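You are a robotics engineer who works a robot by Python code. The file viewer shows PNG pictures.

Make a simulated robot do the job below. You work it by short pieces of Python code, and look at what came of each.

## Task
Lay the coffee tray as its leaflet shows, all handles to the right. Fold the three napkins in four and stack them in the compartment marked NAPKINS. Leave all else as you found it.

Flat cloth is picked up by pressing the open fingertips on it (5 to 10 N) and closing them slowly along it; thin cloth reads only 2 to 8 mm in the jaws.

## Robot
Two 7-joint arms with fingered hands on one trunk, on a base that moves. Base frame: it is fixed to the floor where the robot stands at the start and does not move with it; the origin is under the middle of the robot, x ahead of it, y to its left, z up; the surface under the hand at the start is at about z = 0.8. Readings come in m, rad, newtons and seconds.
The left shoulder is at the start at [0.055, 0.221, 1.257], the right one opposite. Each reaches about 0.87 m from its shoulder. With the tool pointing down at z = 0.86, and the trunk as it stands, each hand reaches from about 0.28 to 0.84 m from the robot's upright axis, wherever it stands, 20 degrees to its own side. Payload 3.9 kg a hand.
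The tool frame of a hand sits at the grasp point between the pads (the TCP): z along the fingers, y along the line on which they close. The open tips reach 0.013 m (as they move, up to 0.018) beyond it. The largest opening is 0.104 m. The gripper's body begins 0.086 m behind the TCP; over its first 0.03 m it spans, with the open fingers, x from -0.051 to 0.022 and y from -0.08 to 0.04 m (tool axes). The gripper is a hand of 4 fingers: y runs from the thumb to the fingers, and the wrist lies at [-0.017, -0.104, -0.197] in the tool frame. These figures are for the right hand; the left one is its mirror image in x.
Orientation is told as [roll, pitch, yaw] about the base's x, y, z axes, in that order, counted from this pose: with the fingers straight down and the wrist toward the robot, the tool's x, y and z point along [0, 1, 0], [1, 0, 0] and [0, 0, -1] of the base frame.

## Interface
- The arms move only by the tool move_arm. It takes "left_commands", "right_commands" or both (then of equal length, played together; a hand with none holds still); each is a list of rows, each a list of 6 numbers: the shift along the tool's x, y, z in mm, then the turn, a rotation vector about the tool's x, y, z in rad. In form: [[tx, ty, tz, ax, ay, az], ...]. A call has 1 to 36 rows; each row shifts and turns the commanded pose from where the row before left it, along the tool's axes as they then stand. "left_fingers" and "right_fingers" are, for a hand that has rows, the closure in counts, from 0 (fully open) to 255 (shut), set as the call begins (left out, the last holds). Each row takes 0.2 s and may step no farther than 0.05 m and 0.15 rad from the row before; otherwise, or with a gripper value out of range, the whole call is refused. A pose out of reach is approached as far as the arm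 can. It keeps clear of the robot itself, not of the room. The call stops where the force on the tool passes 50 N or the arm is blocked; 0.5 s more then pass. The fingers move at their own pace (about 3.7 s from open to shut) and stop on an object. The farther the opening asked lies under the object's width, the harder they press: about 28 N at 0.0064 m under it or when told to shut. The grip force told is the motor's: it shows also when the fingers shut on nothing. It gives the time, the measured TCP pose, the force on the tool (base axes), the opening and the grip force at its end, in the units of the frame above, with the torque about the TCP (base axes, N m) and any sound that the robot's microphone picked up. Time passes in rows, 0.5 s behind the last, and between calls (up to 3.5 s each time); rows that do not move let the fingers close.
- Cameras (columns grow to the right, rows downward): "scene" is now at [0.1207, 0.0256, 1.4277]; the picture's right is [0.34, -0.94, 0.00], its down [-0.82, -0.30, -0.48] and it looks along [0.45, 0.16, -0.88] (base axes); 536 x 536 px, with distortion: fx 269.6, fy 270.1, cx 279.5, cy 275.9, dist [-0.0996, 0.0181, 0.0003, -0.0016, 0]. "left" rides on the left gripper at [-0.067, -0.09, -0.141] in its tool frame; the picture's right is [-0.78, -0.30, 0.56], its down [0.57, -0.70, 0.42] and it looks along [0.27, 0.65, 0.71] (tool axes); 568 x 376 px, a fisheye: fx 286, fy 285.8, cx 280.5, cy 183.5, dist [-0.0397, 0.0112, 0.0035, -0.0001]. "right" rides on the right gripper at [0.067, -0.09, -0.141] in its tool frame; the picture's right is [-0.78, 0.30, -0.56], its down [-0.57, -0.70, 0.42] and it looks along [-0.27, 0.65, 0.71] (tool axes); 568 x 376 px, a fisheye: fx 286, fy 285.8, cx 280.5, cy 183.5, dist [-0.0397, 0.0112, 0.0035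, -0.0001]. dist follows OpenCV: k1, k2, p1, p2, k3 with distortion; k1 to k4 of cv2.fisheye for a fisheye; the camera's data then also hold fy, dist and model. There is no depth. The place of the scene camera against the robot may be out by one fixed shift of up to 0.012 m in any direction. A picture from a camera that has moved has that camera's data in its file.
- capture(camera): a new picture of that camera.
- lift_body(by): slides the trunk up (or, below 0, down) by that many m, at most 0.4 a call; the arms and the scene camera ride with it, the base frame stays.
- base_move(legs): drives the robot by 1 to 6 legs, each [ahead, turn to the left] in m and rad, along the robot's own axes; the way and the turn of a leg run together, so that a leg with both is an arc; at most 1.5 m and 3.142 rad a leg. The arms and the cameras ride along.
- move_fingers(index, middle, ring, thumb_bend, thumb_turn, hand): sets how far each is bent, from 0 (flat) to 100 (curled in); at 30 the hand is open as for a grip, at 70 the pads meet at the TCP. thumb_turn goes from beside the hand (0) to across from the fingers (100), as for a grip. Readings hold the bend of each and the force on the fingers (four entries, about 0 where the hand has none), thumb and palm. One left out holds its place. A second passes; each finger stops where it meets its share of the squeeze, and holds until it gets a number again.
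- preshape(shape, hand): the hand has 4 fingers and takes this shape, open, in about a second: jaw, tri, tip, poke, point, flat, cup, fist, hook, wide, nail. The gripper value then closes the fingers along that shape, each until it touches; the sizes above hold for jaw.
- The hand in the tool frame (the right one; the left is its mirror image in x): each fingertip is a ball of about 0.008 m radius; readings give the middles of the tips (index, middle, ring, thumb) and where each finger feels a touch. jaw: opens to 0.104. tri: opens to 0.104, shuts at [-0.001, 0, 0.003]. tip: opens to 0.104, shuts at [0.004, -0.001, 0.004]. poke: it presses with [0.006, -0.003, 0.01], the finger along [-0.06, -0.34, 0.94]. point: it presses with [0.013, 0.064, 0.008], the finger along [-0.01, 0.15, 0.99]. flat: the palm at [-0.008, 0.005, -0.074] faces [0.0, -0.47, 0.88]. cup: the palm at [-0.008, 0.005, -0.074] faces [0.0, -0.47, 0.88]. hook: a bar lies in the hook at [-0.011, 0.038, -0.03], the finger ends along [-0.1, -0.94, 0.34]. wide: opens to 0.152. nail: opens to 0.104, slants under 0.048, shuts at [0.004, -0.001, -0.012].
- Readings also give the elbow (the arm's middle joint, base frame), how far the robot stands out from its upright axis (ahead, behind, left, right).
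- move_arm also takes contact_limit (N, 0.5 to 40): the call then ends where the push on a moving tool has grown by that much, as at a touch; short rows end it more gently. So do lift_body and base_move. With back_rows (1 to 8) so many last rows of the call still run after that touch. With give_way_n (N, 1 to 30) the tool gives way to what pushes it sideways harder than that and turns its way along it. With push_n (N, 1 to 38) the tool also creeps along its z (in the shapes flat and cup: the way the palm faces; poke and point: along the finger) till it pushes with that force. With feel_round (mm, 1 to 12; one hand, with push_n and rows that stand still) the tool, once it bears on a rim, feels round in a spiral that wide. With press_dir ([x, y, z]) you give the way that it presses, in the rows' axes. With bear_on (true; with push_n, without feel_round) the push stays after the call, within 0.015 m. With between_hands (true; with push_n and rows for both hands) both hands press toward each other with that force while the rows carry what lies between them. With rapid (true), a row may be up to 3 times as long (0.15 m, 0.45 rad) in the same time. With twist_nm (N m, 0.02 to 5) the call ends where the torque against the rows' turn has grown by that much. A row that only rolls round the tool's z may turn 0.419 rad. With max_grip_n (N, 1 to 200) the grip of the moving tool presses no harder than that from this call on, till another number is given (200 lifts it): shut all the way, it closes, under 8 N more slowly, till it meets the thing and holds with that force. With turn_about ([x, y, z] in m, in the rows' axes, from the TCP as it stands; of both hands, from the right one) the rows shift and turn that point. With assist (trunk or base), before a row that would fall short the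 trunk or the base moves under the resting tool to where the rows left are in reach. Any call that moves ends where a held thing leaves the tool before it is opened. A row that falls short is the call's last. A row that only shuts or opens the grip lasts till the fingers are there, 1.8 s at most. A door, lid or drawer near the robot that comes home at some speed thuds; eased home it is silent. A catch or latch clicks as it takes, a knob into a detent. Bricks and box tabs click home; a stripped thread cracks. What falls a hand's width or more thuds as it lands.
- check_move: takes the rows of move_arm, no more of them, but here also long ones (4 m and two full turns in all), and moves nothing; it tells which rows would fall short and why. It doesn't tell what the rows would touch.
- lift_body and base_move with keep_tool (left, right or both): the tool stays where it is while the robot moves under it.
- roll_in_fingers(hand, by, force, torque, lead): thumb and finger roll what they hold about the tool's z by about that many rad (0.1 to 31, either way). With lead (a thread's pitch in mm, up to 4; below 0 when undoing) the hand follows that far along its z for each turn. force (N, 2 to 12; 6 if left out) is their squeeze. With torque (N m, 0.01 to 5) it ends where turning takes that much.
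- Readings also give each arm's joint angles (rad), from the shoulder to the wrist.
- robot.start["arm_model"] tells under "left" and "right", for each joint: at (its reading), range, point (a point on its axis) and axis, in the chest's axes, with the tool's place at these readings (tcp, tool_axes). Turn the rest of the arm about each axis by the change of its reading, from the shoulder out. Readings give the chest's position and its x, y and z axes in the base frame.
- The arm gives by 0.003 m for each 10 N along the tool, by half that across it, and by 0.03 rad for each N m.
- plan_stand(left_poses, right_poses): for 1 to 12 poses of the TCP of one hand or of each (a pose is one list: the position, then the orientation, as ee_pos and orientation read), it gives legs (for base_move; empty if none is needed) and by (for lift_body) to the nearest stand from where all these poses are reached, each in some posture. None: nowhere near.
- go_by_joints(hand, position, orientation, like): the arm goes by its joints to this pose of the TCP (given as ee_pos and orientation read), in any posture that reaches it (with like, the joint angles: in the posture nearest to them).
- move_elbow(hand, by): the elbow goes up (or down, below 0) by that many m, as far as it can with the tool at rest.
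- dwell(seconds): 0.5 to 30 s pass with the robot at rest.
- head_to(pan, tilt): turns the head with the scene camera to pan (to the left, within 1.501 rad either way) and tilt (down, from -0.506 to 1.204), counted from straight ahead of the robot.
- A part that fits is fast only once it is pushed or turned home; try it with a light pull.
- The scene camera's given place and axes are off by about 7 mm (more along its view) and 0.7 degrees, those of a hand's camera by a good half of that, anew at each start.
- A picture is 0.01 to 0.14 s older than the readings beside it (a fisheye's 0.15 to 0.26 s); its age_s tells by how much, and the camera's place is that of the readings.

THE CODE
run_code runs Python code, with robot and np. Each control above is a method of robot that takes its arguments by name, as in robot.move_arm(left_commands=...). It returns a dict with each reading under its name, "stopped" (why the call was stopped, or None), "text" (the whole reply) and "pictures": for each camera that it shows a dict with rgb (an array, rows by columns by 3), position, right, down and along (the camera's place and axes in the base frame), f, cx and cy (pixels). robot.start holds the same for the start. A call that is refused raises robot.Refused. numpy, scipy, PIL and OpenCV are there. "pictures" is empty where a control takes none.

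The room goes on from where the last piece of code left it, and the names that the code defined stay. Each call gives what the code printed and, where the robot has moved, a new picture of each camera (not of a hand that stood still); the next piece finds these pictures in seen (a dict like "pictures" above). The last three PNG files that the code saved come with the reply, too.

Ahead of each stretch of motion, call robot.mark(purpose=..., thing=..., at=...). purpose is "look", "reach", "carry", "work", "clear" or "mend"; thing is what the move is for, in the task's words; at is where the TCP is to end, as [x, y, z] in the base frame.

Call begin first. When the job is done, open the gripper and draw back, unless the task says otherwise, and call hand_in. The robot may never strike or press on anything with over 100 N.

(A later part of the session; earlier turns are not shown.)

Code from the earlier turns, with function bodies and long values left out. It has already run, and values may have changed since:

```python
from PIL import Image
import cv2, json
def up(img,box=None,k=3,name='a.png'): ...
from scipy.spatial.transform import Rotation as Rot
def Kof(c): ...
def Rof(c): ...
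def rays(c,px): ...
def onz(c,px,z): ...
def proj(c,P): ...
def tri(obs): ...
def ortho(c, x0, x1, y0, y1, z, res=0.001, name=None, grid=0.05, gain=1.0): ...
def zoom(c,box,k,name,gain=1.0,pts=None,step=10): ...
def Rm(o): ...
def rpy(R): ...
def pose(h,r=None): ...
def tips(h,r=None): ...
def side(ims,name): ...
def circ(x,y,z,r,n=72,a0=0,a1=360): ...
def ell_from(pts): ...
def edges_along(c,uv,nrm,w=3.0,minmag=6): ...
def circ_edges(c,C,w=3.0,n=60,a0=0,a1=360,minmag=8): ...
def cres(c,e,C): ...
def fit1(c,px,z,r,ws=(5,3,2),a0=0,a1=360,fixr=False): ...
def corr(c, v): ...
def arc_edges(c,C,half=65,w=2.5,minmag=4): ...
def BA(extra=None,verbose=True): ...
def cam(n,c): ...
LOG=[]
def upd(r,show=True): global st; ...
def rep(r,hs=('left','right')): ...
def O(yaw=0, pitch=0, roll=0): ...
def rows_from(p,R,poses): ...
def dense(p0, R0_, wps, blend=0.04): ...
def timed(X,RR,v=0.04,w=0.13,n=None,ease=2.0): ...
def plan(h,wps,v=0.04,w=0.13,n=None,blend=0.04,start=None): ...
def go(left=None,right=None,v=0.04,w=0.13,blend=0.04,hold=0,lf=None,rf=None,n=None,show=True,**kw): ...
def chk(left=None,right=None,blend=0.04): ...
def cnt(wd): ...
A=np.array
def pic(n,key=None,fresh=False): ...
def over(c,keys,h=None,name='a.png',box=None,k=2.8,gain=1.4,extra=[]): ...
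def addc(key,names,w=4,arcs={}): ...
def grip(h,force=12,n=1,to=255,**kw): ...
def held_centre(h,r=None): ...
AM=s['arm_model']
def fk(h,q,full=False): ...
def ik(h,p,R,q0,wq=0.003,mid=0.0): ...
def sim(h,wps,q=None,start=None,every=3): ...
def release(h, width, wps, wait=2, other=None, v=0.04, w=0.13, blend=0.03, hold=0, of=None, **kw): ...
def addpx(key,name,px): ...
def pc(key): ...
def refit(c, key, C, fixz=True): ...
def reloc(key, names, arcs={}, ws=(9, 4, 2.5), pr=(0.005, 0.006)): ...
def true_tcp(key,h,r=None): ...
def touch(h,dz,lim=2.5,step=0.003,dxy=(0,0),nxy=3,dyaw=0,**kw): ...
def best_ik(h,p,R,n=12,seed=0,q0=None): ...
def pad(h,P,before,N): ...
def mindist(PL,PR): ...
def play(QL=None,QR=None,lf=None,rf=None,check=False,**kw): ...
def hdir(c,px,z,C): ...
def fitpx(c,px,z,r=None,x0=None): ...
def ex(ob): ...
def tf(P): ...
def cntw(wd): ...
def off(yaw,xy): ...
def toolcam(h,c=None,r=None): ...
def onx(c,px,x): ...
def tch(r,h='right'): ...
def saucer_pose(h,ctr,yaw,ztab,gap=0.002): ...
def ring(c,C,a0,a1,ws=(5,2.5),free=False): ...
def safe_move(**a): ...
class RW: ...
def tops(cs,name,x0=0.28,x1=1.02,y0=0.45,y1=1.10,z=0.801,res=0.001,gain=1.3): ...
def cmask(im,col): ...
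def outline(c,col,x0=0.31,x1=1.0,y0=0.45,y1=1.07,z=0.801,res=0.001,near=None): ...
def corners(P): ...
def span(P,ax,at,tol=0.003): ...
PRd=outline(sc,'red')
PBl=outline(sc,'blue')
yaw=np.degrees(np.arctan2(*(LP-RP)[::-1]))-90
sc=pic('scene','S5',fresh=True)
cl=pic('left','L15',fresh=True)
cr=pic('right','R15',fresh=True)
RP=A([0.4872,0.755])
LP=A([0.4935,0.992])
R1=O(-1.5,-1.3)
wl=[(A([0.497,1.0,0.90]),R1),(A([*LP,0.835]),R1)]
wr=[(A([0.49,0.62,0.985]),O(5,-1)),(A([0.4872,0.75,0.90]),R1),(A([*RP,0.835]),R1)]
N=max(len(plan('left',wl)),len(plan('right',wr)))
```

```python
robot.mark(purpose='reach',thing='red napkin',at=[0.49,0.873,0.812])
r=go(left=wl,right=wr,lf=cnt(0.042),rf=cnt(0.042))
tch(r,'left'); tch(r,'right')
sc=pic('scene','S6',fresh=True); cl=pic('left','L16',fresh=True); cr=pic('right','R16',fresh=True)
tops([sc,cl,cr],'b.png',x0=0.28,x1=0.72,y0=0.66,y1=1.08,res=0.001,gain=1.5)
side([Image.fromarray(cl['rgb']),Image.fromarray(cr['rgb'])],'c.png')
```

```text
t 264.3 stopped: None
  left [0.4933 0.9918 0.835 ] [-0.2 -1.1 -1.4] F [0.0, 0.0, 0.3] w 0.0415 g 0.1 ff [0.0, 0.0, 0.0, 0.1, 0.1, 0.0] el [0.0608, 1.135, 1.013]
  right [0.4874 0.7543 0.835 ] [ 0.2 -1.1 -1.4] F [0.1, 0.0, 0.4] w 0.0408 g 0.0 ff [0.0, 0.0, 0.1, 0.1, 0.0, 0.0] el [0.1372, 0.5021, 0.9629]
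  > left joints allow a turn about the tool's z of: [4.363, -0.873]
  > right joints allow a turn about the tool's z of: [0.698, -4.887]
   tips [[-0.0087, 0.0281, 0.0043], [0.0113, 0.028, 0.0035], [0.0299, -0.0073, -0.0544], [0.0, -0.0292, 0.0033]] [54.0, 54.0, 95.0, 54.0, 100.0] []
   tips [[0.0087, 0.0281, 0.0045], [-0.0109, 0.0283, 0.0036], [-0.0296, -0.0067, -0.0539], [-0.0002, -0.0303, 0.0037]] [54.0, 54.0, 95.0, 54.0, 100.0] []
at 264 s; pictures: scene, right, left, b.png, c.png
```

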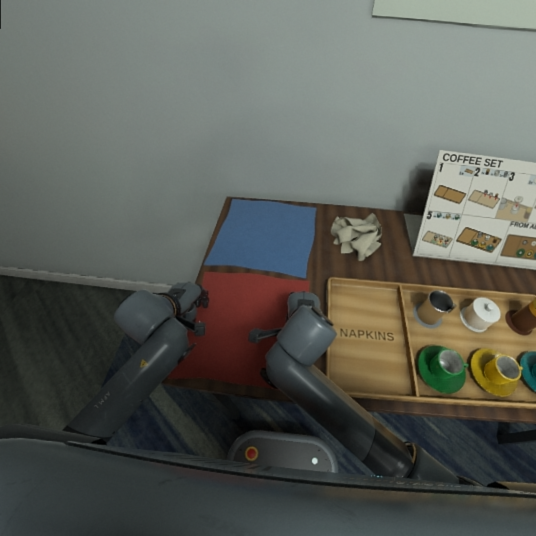

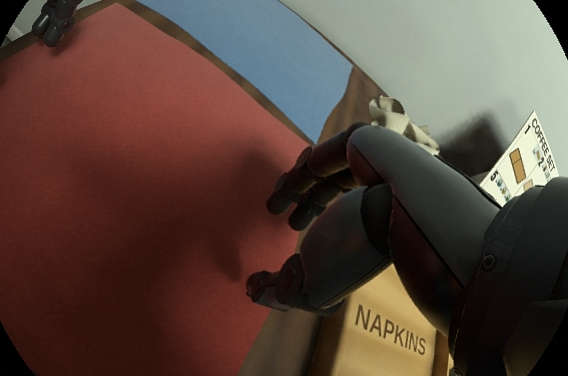

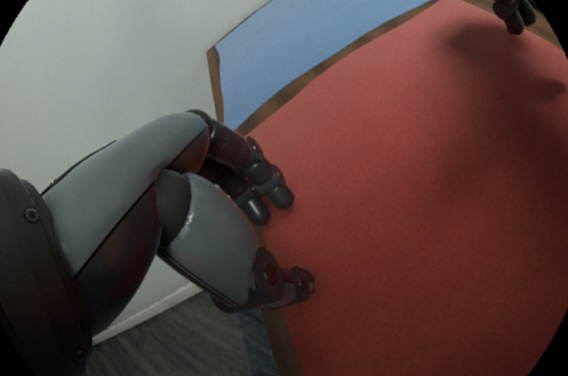

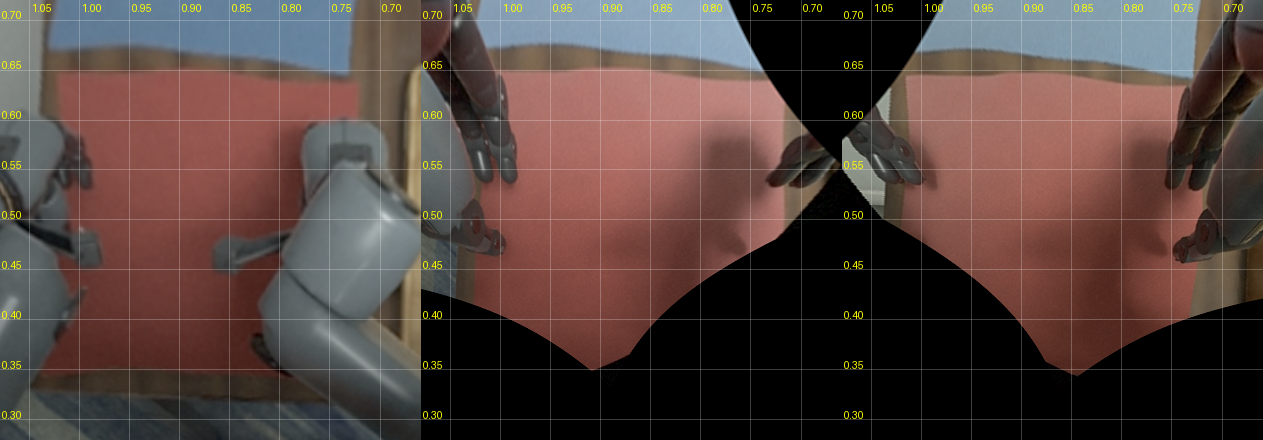

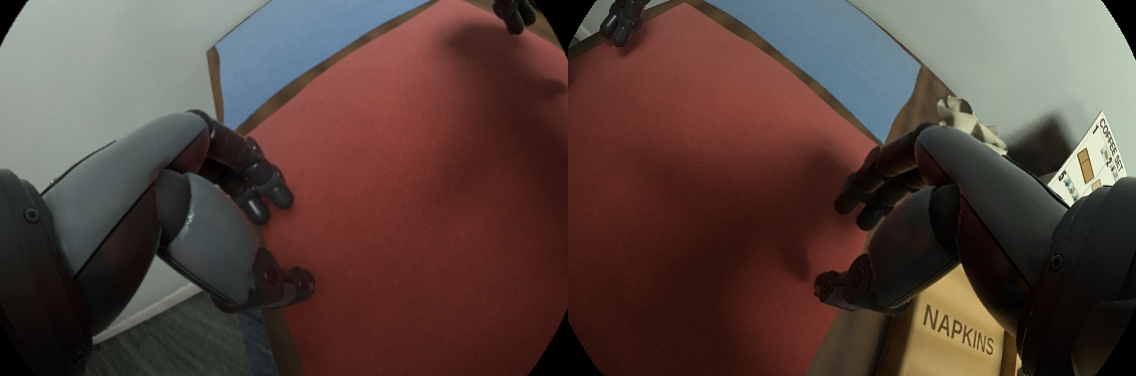

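```python
def press2(dz=0.015,push=6,n=5,hands=('left','right'),dxy=None):
    a={}
    for h in hands:
        p,R=pose(h); d=A([0,0,0.]) if dxy is None else A([*dxy[h],0.])
        P=[(p+d*min(1,f*1.5)+[0,0,-dz*f],R) for f in (0.6,1.0)]
        a[h+'_commands']=rows_from(p,R,P)+[[0.]*6]*n
    r=upd(robot.move_arm(**a,push_n=push))
    for h in hands: tch(r,h)
    return r
r=press2()
```

```text
t 265.8 stopped: None
  left [0.4939 0.9918 0.8151] [-0.3 -1.  -1.4] F [-0.6, 0.1, 6.4] w 0.0415 g 0.0 ff [0.0, 0.1, 0.0, 0.1, 5.2, 0.0] el [0.0611, 1.131, 1.0111]
  right [0.487  0.7547 0.814 ] [ 0.3 -1.  -1.3] F [-0.6, -1.4, 6.2] w 0.0415 g 0.0 ff [0.1, 0.1, 0.1, 0.0, 0.0, 0.0] el [0.1349, 0.5009, 0.963]
  > left joints allow a turn about the tool's z of: [5.061, -0.873]
  > right joints allow a turn about the tool's z of: [0.698, -4.887]
   tips [[-0.0087, 0.0281, 0.0043], [0.0113, 0.028, 0.0035], [0.0299, -0.0073, -0.0544], [0.0, -0.0292, 0.0033]] [54.0, 54.0, 95.0, 54.0, 100.0] ['left_touch: [-, -, -, [-0.0044, -0.0345, 0.0123]]']
   tips [[0.0087, 0.0281, 0.0045], [-0.0109, 0.0283, 0.0036], [-0.0296, -0.0067, -0.0539], [-0.0002, -0.0303, 0.0037]] [54.0, 54.0, 95.0, 54.0, 100.0] []
at 266 s; pictures: scene, right, left
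```

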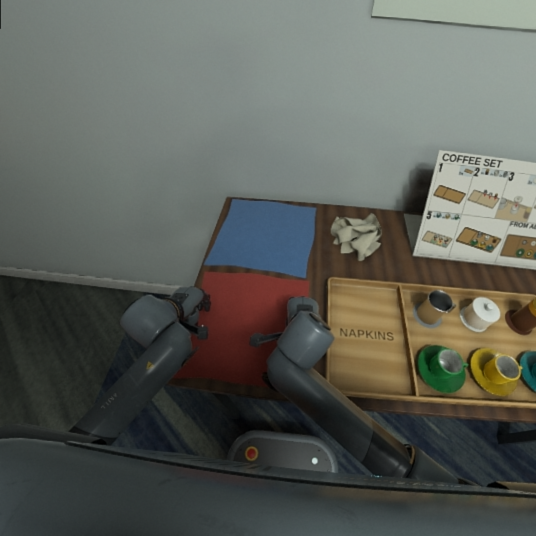

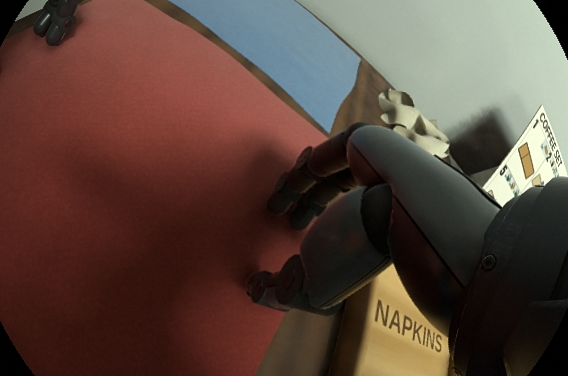

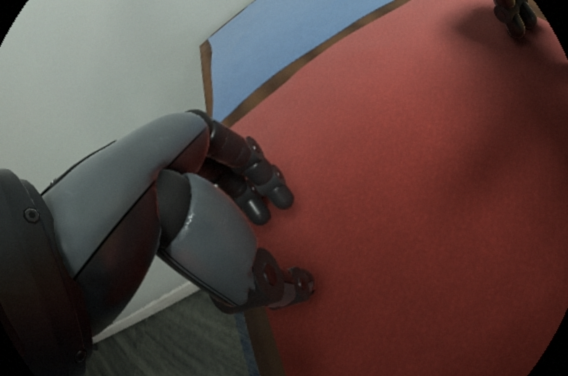

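```python
print(r['text'])
print(LOG[-2]['left_ft_torque'],LOG[-2]['right_ft_torque'])
cl=pic('left','L17'); cr=pic('right','R17')
side([zoom(cl,(200,140,380,340),3.5,None,gain=1.6),zoom(cr,(190,140,370,340),3.5,None,gain=1.6)],'c.png')
```

```text
time_s: 265.8
left_ee_pos: [0.4939, 0.9918, 0.8151]
left_orientation: [-0.005, -0.017, -0.024]
left_force: [-0.6, 0.1, 6.4]
left_mean force: [-0.51, 0.06, 5.42]
left_ft_torque: [0.0, 0.19, 0.0]
left_grip_width: 0.0415
left_grasp_force: 0.0
left_shape: tri
left_bend: [54.0, 54.0, 95.0, 54.0, 100.0]
left_finger forces: [0.0, 0.1, 0.0, 0.1, 5.2, 0.0]
left_fingertips: [[-0.0087, 0.0281, 0.0043], [0.0113, 0.028, 0.0035], [0.0299, -0.0073, -0.0544], [0.0, -0.0292, 0.0033]]
left_touch: [-, -, -, [-0.0044, -0.0345, 0.0123]]
left_joint angles: [-0.377, 0.564, -0.414, 2.182, -0.023, -1.018, 0.62]
left_elbow: [0.0611, 1.131, 1.0111]
right_ee_pos: [0.487, 0.7547, 0.814]
right_orientation: [0.005, -0.018, -0.022]
right_force: [-0.6, -1.4, 6.2]
right_mean force: [-0.27, -1.05, 4.73]
right_ft_torque: [0.13, 0.16, 0.08]
right_grip_width: 0.0415
right_grasp_force: 0.0
right_shape: tri
right_bend: [54.0, 54.0, 95.0, 54.0, 100.0]
right_finger forces: [0.1, 0.1, 0.1, 0.0, 0.0, 0.0]
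right_fingertips: [[0.0087, 0.0281, 0.0045], [-0.0109, 0.0283, 0.0036], [-0.0296, -0.0067, -0.0539], [-0.0002, -0.0303, 0.0037]]
right_joint angles: [-0.044, 0.223, -0.948, 1.904, -0.447, -1.314, 0.998]
right_elbow: [0.1349, 0.5009, 0.963]
left joints allow a turn about the tool's z of: [5.061, -0.873]
right joints allow a turn about the tool's z of: [0.698, -4.887]
trunk travel left (down, up): [-0.704, 0.236]
robot x, y, heading: [0.0685, 0.7669, -0.027]
stands out: [0.48, 0.24, 0.44, 0.33]
chest position: [0.066, 0.7657, 1.2509]
chest axes: [[0.9997, -0.0258, 0.001], [0.0258, 0.9997, 0.0003], [-0.001, -0.0003, 1.0]]
head pan, tilt: [0.099, 0.951]
[0.0, 0.02, 0.0] [0.0, 0.05, -0.01]
at 266 s; pictures: c.png
```

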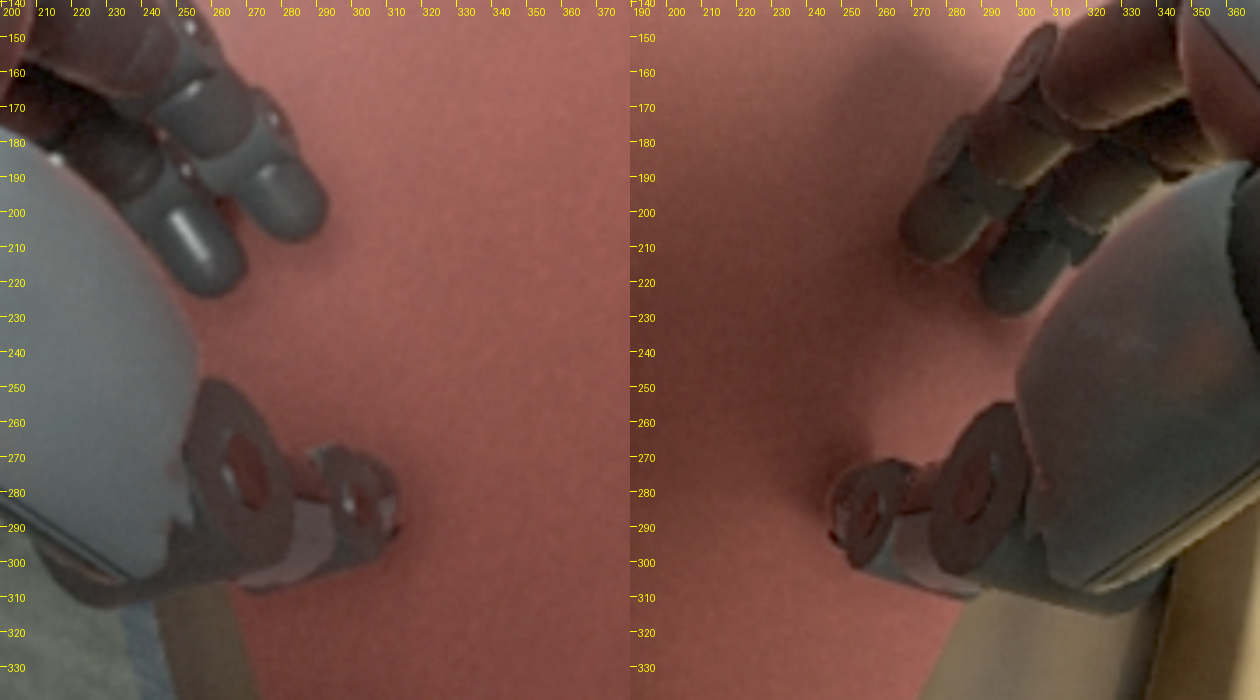

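```python
a={}
for h in ('left','right'):
    p,R=pose(h); R2=O(-1.5,1.0); piv=A([0,-0.034,0.012])
    a[h+'_commands']=rows_from(p,R,[(p+R@piv-R2@piv,R2)])+[[0.]*6]*3
r=upd(robot.move_arm(**a,push_n=7))
for h in ('left','right'): tch(r,h); print(r[h+'_ft_torque'],r[h+'_mean force'])
```

```text
t 267.1 stopped: None
  left [0.4947 0.9915 0.8156] [ 0.3 -0.1 -1.4] F [-1.2, 0.9, 8.0] w 0.0396 g 0.0 ff [0.0, 0.1, 0.1, 0.1, 0.0, 0.0] el [0.0658, 1.131, 1.0088]
  right [0.4876 0.755  0.8132] [-0.2  0.4 -1.7] F [-0.8, -0.8, 6.1] w 0.0421 g 0.2 ff [0.0, 0.1, 0.0, 0.0, 0.0, 0.0] el [0.139, 0.5053, 0.963]
  > left joints allow a turn about the tool's z of: [4.363, -0.873]
  > right joints allow a turn about the tool's z of: [0.698, -4.712]
   tips [[-0.0087, 0.0281, 0.0043], [0.0113, 0.028, 0.0035], [0.0299, -0.0073, -0.0544], [0.0, -0.0292, 0.0033]] [54.0, 54.0, 95.0, 54.0, 100.0] []
[-0.06, -0.21, 0.02] [-0.73, 0.6, 7.29]
   tips [[0.0087, 0.0281, 0.0045], [-0.0109, 0.0283, 0.0036], [-0.0296, -0.0067, -0.0539], [-0.0002, -0.0303, 0.0037]] [54.0, 54.0, 95.0, 54.0, 100.0] []
[0.04, -0.16, 0.03] [-0.26, -0.79, 5.68]
at 267 s; pictures: scene
```

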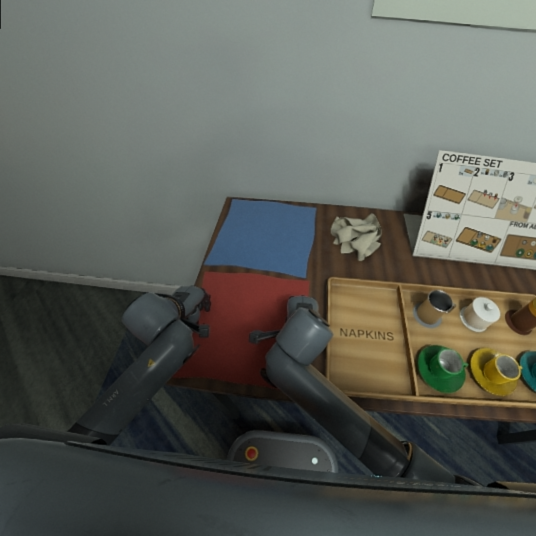

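```python
a={}
for h,dp in (('left',-0.5),('right',-0.8)):
    p,R=pose(h); R2=R@Rot.from_rotvec([np.radians(dp),0,0]).as_matrix()
    print(np.degrees(rpy(R2)))
    a[h+'_commands']=rows_from(p,R,[(p,R2)])+[[0.]*6]*8
r=upd(robot.move_arm(**a,left_fingers=255,right_fingers=255,push_n=7,max_grip_n=15))
for h in ('left','right'): tch(r,h); print(r[h+'_ft_torque'],r[h+'_mean force'])
cl=pic('left','L18',fresh=True); cr=pic('right','R18',fresh=True)
side([zoom(cl,(160,100,420,360),2.5,None,gain=1.6),zoom(cr,(150,100,410,360),2.5,None,gain=1.6)],'c.png')
```

```text
[ 0.2865 -0.6146 -1.3776]
[-0.1719 -0.3989 -1.7165]
t 269.4 stopped: None
  left [0.4929 0.991  0.8153] [ 0.2  0.4 -1.4] F [-2.7, -0.6, 6.4] w 0.0 g 15.4 ff [0.1, 0.0, 0.0, 0.1, 0.0, 0.0] el [0.0658, 1.131, 1.0088]
  right [0.4883 0.7546 0.8139] [ 0.  -0.4 -1.7] F [0.5, 0.0, 5.8] w 0.0 g 14.8 ff [0.1, 0.0, 0.0, 0.1, 0.0, 0.0] el [0.137, 0.504, 0.9631]
  > left joints allow a turn about the tool's z of: [4.363, -0.873]
  > right joints allow a turn about the tool's z of: [0.698, -4.712]
   tips [[-0.0068, 0.0022, 0.0039], [0.0104, -0.001, 0.0041], [0.03, -0.0067, -0.0562], [0.0, -0.0071, 0.004]] [70.0, 72.0, 96.0, 70.0, 100.0] []
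[-0.03, 0.09, 0.0] [-0.61, -0.68, 7.35]
   tips [[0.0071, 0.0005, 0.0033], [-0.0112, 0.0021, 0.0035], [-0.0295, -0.0071, -0.0575], [-0.0007, -0.0111, 0.0026]] [71.0, 71.0, 98.0, 69.0, 100.0] []
[0.0, 0.02, 0.02] [-0.97, 0.34, 7.26]
at 270 s; pictures: scene, right, left, c.png
```

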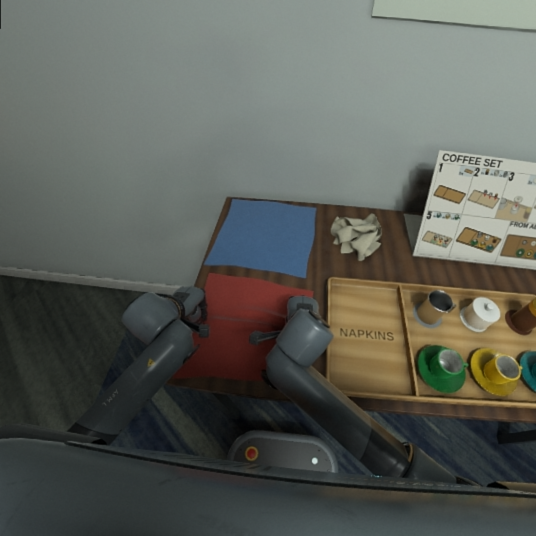

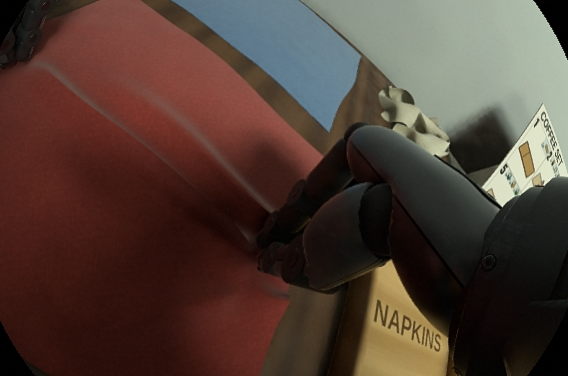

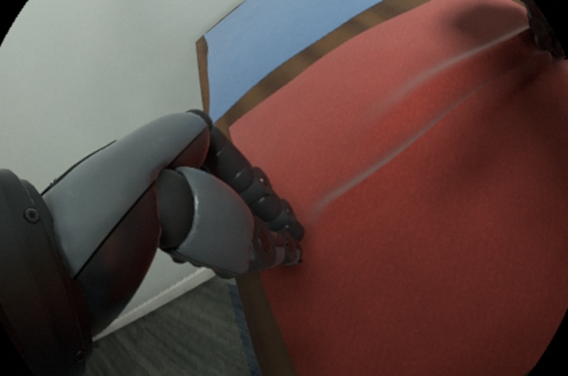

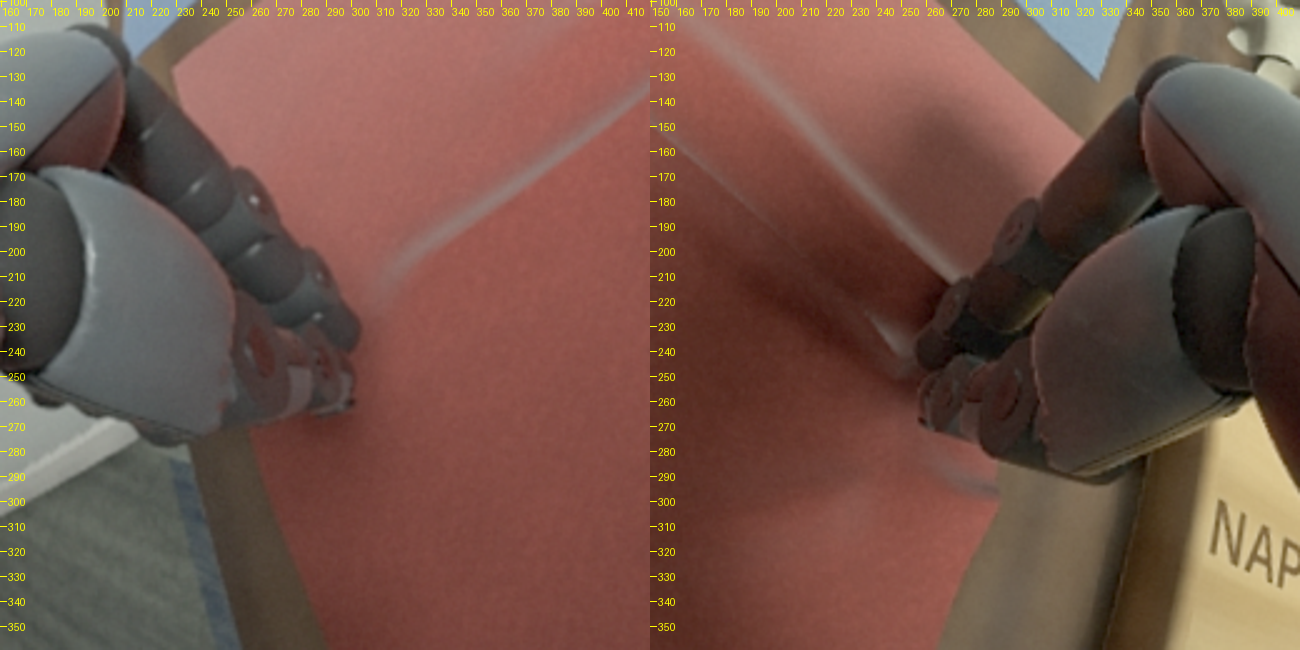

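```python
sc=pic('scene','S7',fresh=True)
tops([sc,cl,cr],'a.png',x0=0.28,x1=0.72,y0=0.66,y1=1.08,res=0.001,gain=1.5)
robot.mark(purpose='work',thing='red napkin',at=[0.49,0.873,0.96])
pl,Rl=pose('left'); pr,Rr=pose('right')
r=go(left=[(pl+[0,-0.002,0.035],Rl)],right=[(pr+[0,0.002,0.035],Rr)],n=4)
for h in ('left','right'): tch(r,h)
cl=pic('left','L19',fresh=True); cr=pic('right','R19',fresh=True)
side([zoom(cl,(160,100,420,360),2.5,None,gain=1.6),zoom(cr,(150,100,410,360),2.5,None,gain=1.6)],'c.png')
```

```text
t 270.8 stopped: None
  left [0.494  0.99   0.8478] [ 0.3  0.4 -1.4] F [-0.1, -0.1, -0.4] w 0.0 g 2.8 ff [0.1, 0.0, 0.0, 0.0, 0.1, 0.0] el [0.0699, 1.1361, 1.011]
  right [0.4875 0.7568 0.8462] [-0.1 -0.2 -1.7] F [0.2, -0.4, 0.1] w 0.0 g 14.6 ff [0.0, 0.0, 0.0, 0.0, 0.0, 0.0] el [0.1468, 0.5019, 0.963]
  > left joints allow a turn about the tool's z of: [4.363, -0.698]
  > right joints allow a turn about the tool's z of: [0.698, -4.712]
   tips [[-0.0074, 0.0049, 0.0053], [0.0108, 0.0041, 0.0035], [0.0297, -0.0062, -0.0577], [0.0, -0.0071, 0.004]] [70.0, 71.0, 98.0, 70.0, 100.0] []
   tips [[0.0061, -0.0016, 0.0015], [-0.0105, 0.0008, 0.0039], [-0.0299, -0.0051, -0.0649], [-0.0009, -0.0087, 0.0031]] [71.0, 72.0, 100.0, 70.0, 100.0] []
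at 271 s; pictures: scene, right, left, a.png, c.png
```

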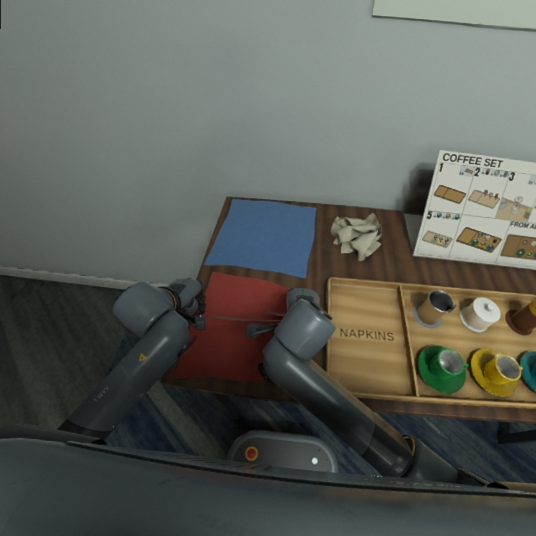

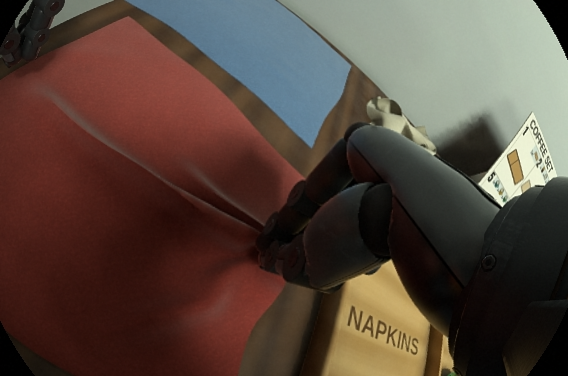

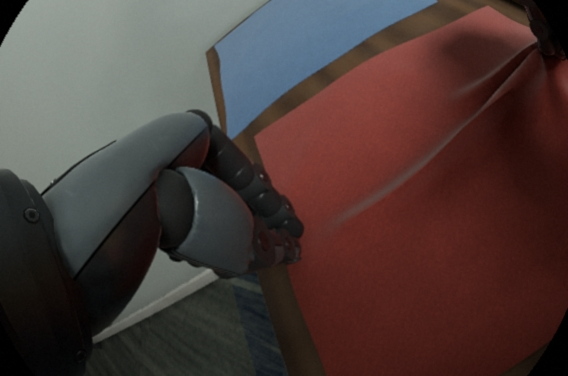

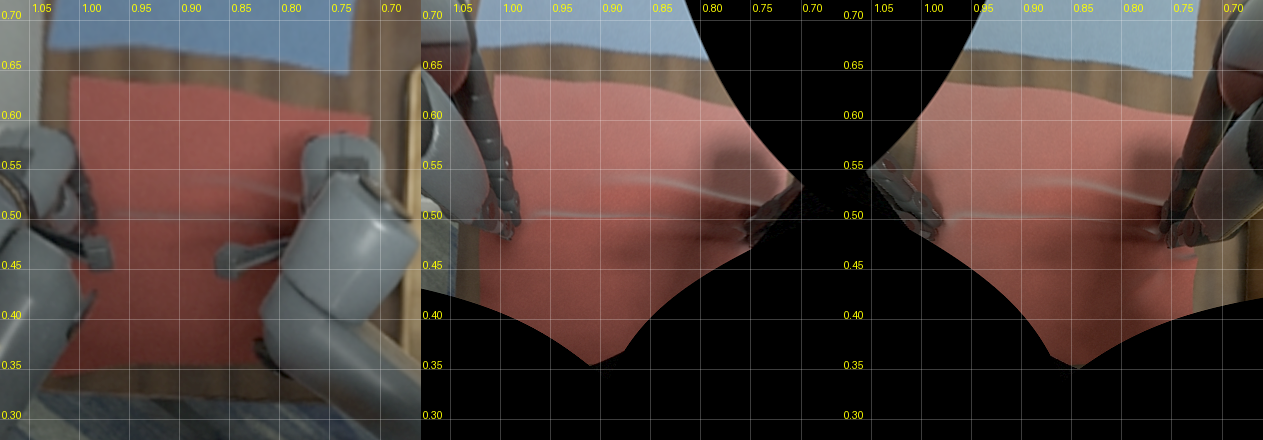

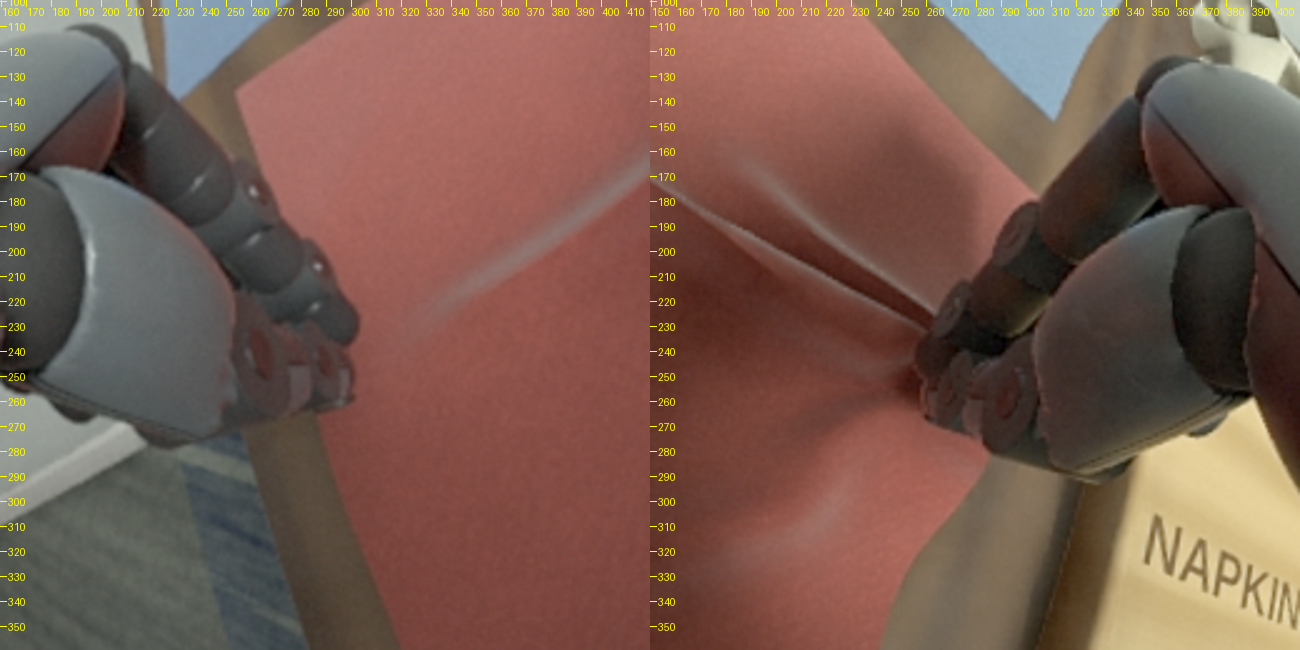

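```python
sc=pic('scene','S8',fresh=True)
tops([sc,cl,cr],'a.png',x0=0.30,x1=0.70,y0=0.68,y1=1.08,res=0.0008,gain=1.6)
```

```text
at 273 s; pictures: a.png
```

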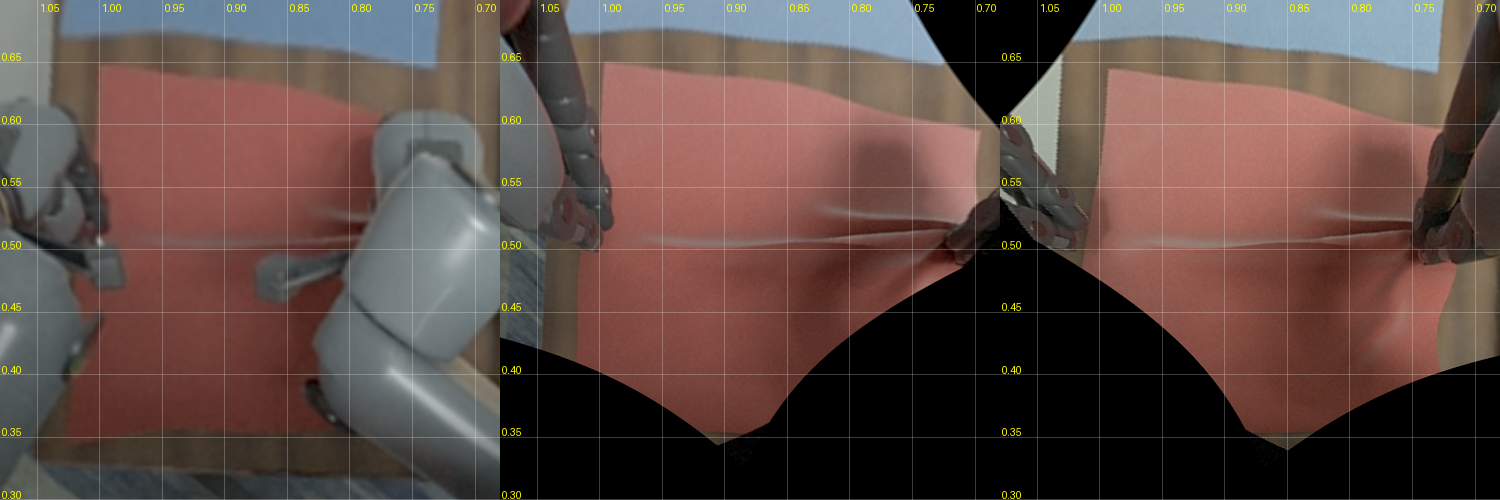

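```python
robot.mark(purpose='mend',thing='red napkin',at=[0.497,0.978,0.814])
R2=O(-4,-0.5)
r=go(left=[(A([0.497,0.978,0.828]),R2)],n=8,lf=cnt(0.055))
r=press2(dz=0.009,push=8,hands=('left',),n=5)
print(r['left_ft_torque'],r['left_mean force'])
```

```text
t 275.2 stopped: None
  left [0.4965 0.9775 0.8272] [ 0.  -0.5 -3.8] F [-0.5, -0.3, 0.3] w 0.0526 g 0.1 ff [0.0, 0.0, 0.0, 0.0, 0.1, 0.0] el [0.0699, 1.1321, 1.0091]
  right [0.4876 0.7567 0.8458] [-0.1 -0.2 -1.7] F [0.3, -0.4, 0.0] w 0.0 g 15.0 ff [0.1, 0.0, 0.0, 0.0, 0.0, 0.1] el [0.1468, 0.503, 0.963]
  > left joints allow a turn about the tool's z of: [4.363, -0.698]
t 276.8 stopped: None
  left [0.4975 0.9776 0.815 ] [ 0.  -0.9 -4.4] F [-0.8, -0.3, 8.1] w 0.0546 g 0.1 ff [0.0, 0.0, 0.0, 0.1, 2.9, 0.0] el [0.0691, 1.1303, 1.0079]
  right [0.4874 0.7563 0.846 ] [ 0.  -0.2 -1.7] F [0.3, -0.4, 0.0] w 0.0 g 14.6 ff [0.1, 0.0, 0.1, 0.1, 0.1, 0.0] el [0.148, 0.503, 0.9631]
  > left joints allow a turn about the tool's z of: [4.887, -0.873]
   tips [[-0.0102, 0.0344, 0.0037], [0.0109, 0.0349, 0.0033], [0.03, -0.0071, -0.0534], [0.0002, -0.0363, 0.0028]] [49.0, 49.0, 95.0, 49.0, 100.0] ['left_touch: [-, -, -, [-0.0032, -0.0408, 0.0133]]']
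[0.05, -0.05, -0.03] [-0.74, 0.14, 8.66]
at 277 s; pictures: scene, left
```

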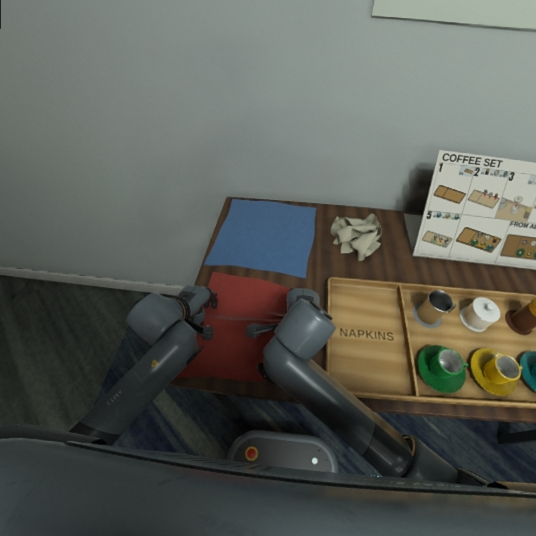

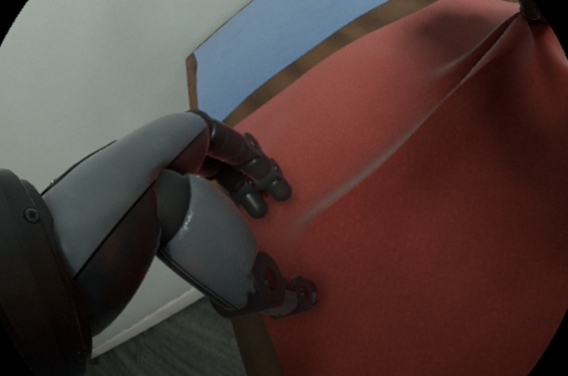

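```python
r=upd(robot.move_arm(left_commands=[[0.]*6]*6,left_fingers=cnt(0.028),push_n=8,max_grip_n=7))
tch(r,'left'); print(r['left_ft_torque'],r['left_mean force'])
sc=pic('scene','S9',fresh=True); cl=pic('left','L20',fresh=True); cr=pic('right','R20',fresh=True)
tops([sc,cl,cr],'a.png',x0=0.30,x1=0.70,y0=0.68,y1=1.08,res=0.0008,gain=1.6)
zoom(cl,(160,100,420,360),3,'c.png',gain=1.6)
```

```text
t 279.3 stopped: None
  left [0.4989 0.9773 0.8147] [-0.2 -1.2 -4.3] F [1.8, -0.1, 9.3] w 0.0203 g 0.7 ff [0.0, 0.0, 0.0, 0.1, 1.7, 0.0] el [0.0691, 1.1303, 1.0079]
  right [0.4876 0.7563 0.846 ] [ 0.  -0.2 -1.7] F [0.2, -0.4, 0.0] w 0.0 g 15.0 ff [0.1, 0.0, 0.0, 0.0, 0.0, 0.1] el [0.148, 0.503, 0.9631]
  > left joints allow a turn about the tool's z of: [4.887, -0.873]
   tips [[-0.0076, 0.0158, 0.0036], [0.0108, 0.0153, 0.0035], [0.0295, -0.0074, -0.0568], [0.0004, -0.0184, 0.0017]] [64.0, 64.0, 97.0, 61.0, 100.0] ['left_touch: [-, -, -, [-0.0035, -0.0219, 0.012]]']
[-0.03, -0.06, 0.01] [0.86, 0.13, 7.34]
at 279 s; pictures: scene, left, a.png, c.png
```

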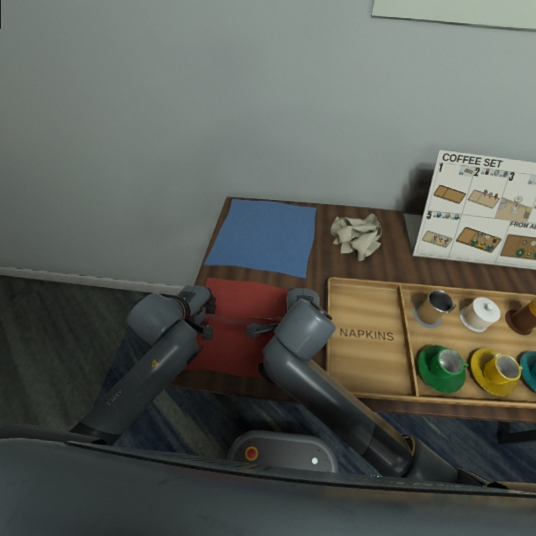

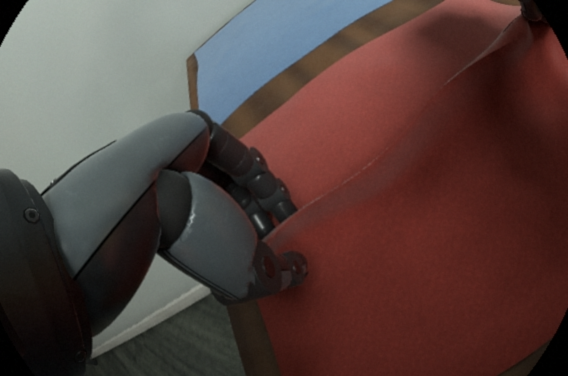

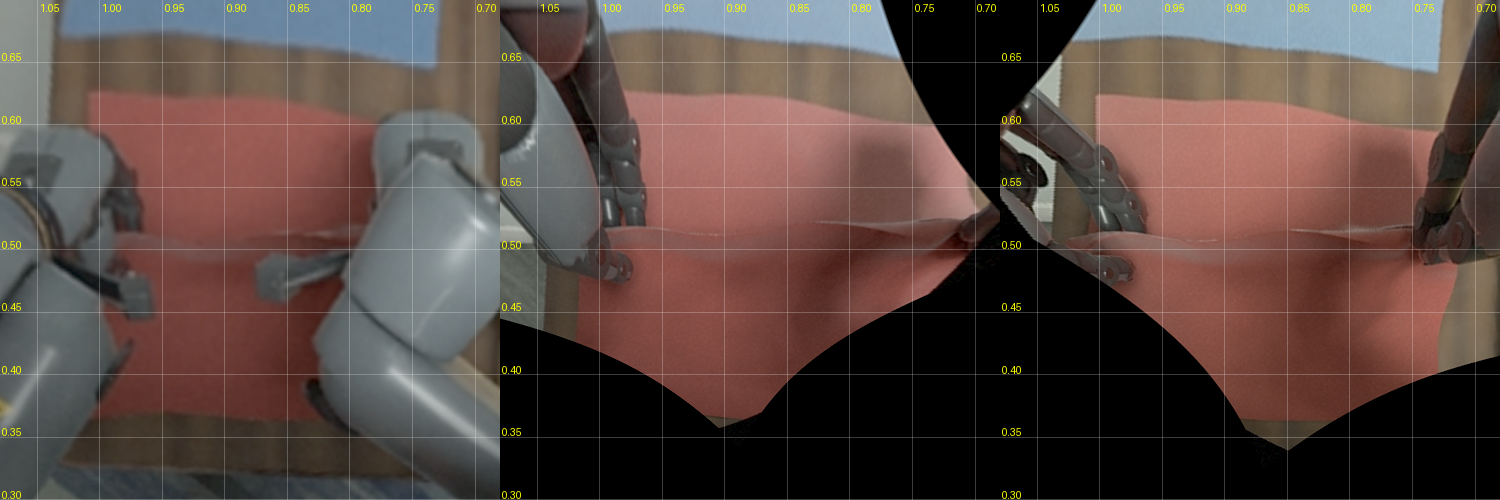

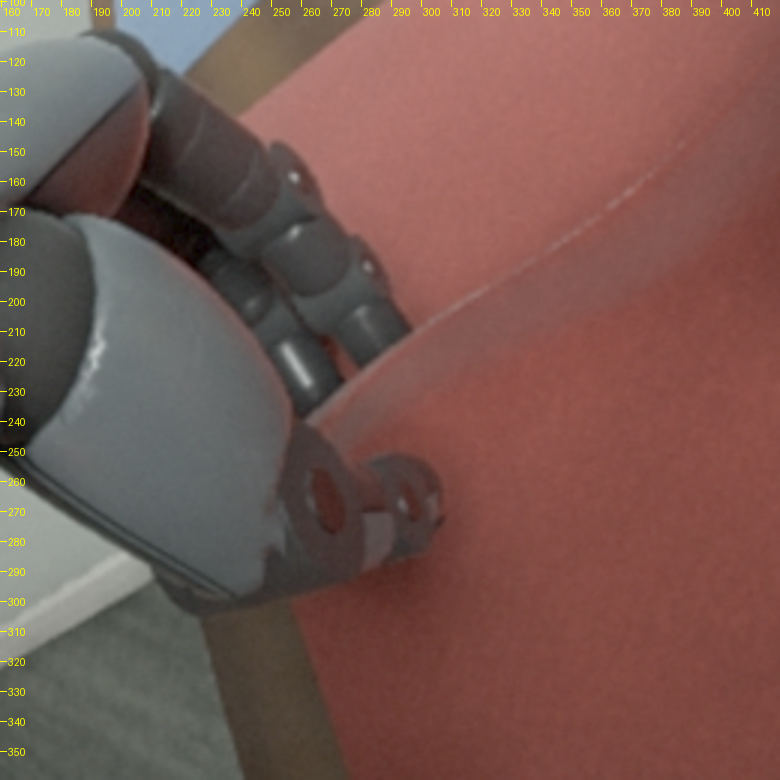

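```python
r=upd(robot.move_arm(left_commands=[[0.]*6]*5,left_fingers=255,push_n=6,max_grip_n=15))
tch(r,'left'); print(r['left_ft_torque'],r['left_mean force'])
cl=pic('left','L21',fresh=True)
zoom(cl,(160,100,420,360),3,'c.png',gain=1.6)
```

```text
t 281.0 stopped: None
  left [0.4979 0.9771 0.8145] [-0.1 -1.  -4.3] F [0.2, 1.2, 8.4] w 0.0058 g 14.7 ff [0.0, 0.0, 0.0, 0.0, 0.0, 0.0] el [0.0691, 1.1303, 1.0079]
  right [0.4875 0.7566 0.8461] [ 0.  -0.2 -1.7] F [0.3, -0.4, 0.0] w 0.0 g 15.3 ff [0.1, 0.0, 0.0, 0.1, 0.0, 0.1] el [0.148, 0.503, 0.9631]
  > left joints allow a turn about the tool's z of: [4.887, -0.873]
   tips [[-0.007, 0.0081, 0.0034], [0.0113, 0.0071, 0.003], [0.0303, -0.0034, -0.064], [-0.0012, -0.0074, 0.0007]] [70.0, 71.0, 100.0, 67.0, 100.0] []
[-0.06, -0.06, 0.01] [-0.08, 0.55, 6.2]
at 281 s; pictures: scene, left, c.png
```

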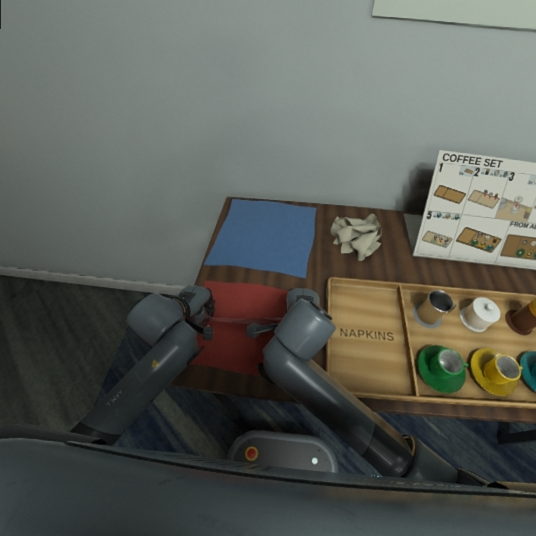

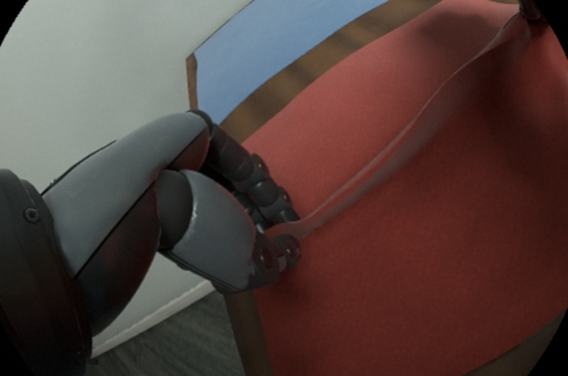

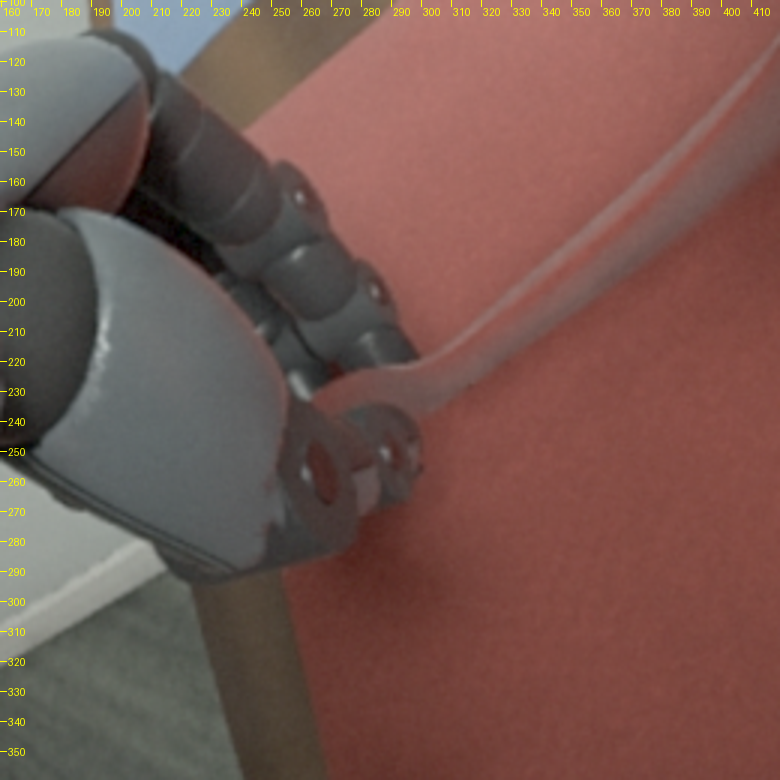

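```python
robot.mark(purpose='work',thing='red napkin',at=[0.475,0.87,0.958])
R0=O(-1.5,0)
r=go(left=[(A([0.494,0.981,0.87]),O(-3,0)),(A([0.478,0.984,0.956]),R0)],right=[(A([0.488,0.756,0.885]),R0),(A([0.472,0.755,0.962]),R0)],v=0.022,hold=1)
for h in ('left','right'): tch(r,h)
sc=pic('scene','S10',fresh=True); cl=pic('left','L22',fresh=True); cr=pic('right','R22',fresh=True)
zoom(sc,(140,240,360,420),4,'a.png',gain=1.6)
print(AM['right']['range'])
```

```text
t 283.6 stopped: None
  left [0.4775 0.9842 0.9518] [ 0.2  0.4 -1.2] F [0.0, -0.5, 0.0] w 0.004 g 14.9 ff [0.0, 0.0, 0.1, 0.0, 0.0, 0.0] el [0.078, 1.008, 0.968]
  right [0.4727 0.7554 0.9615] [-0.4  0.3 -1.7] F [0.4, 0.2, -0.1] w 0.0 g 15.0 ff [0.1, 0.0, 0.0, 0.0, 0.0, 0.0] el [0.202, 0.5049, 0.9712]
  > left joints allow a turn about the tool's z of: [4.363, -0.524]
  > right joints allow a turn about the tool's z of: [0.524, -4.887]
   tips [[-0.0071, 0.008, 0.0049], [0.0107, 0.0057, 0.0035], [0.0303, -0.0034, -0.064], [-0.0012, -0.0074, 0.0007]] [70.0, 71.0, 100.0, 68.0, 100.0] []
   tips [[0.0061, -0.0016, 0.0015], [-0.0105, 0.0008, 0.0039], [-0.0299, -0.0051, -0.0649], [-0.0009, -0.0087, 0.0031]] [71.0, 72.0, 100.0, 70.0, 100.0] []
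[[-1.15192, 2.96706], [-0.40143, 2.56563], [-2.56563, 2.56563], [0.03491, 2.51327], [-2.86234, 2.86234], [-2.00713, 2.00713], [-3.00197, 3.00197]]
at 284 s; pictures: scene, right, left, a.png
```

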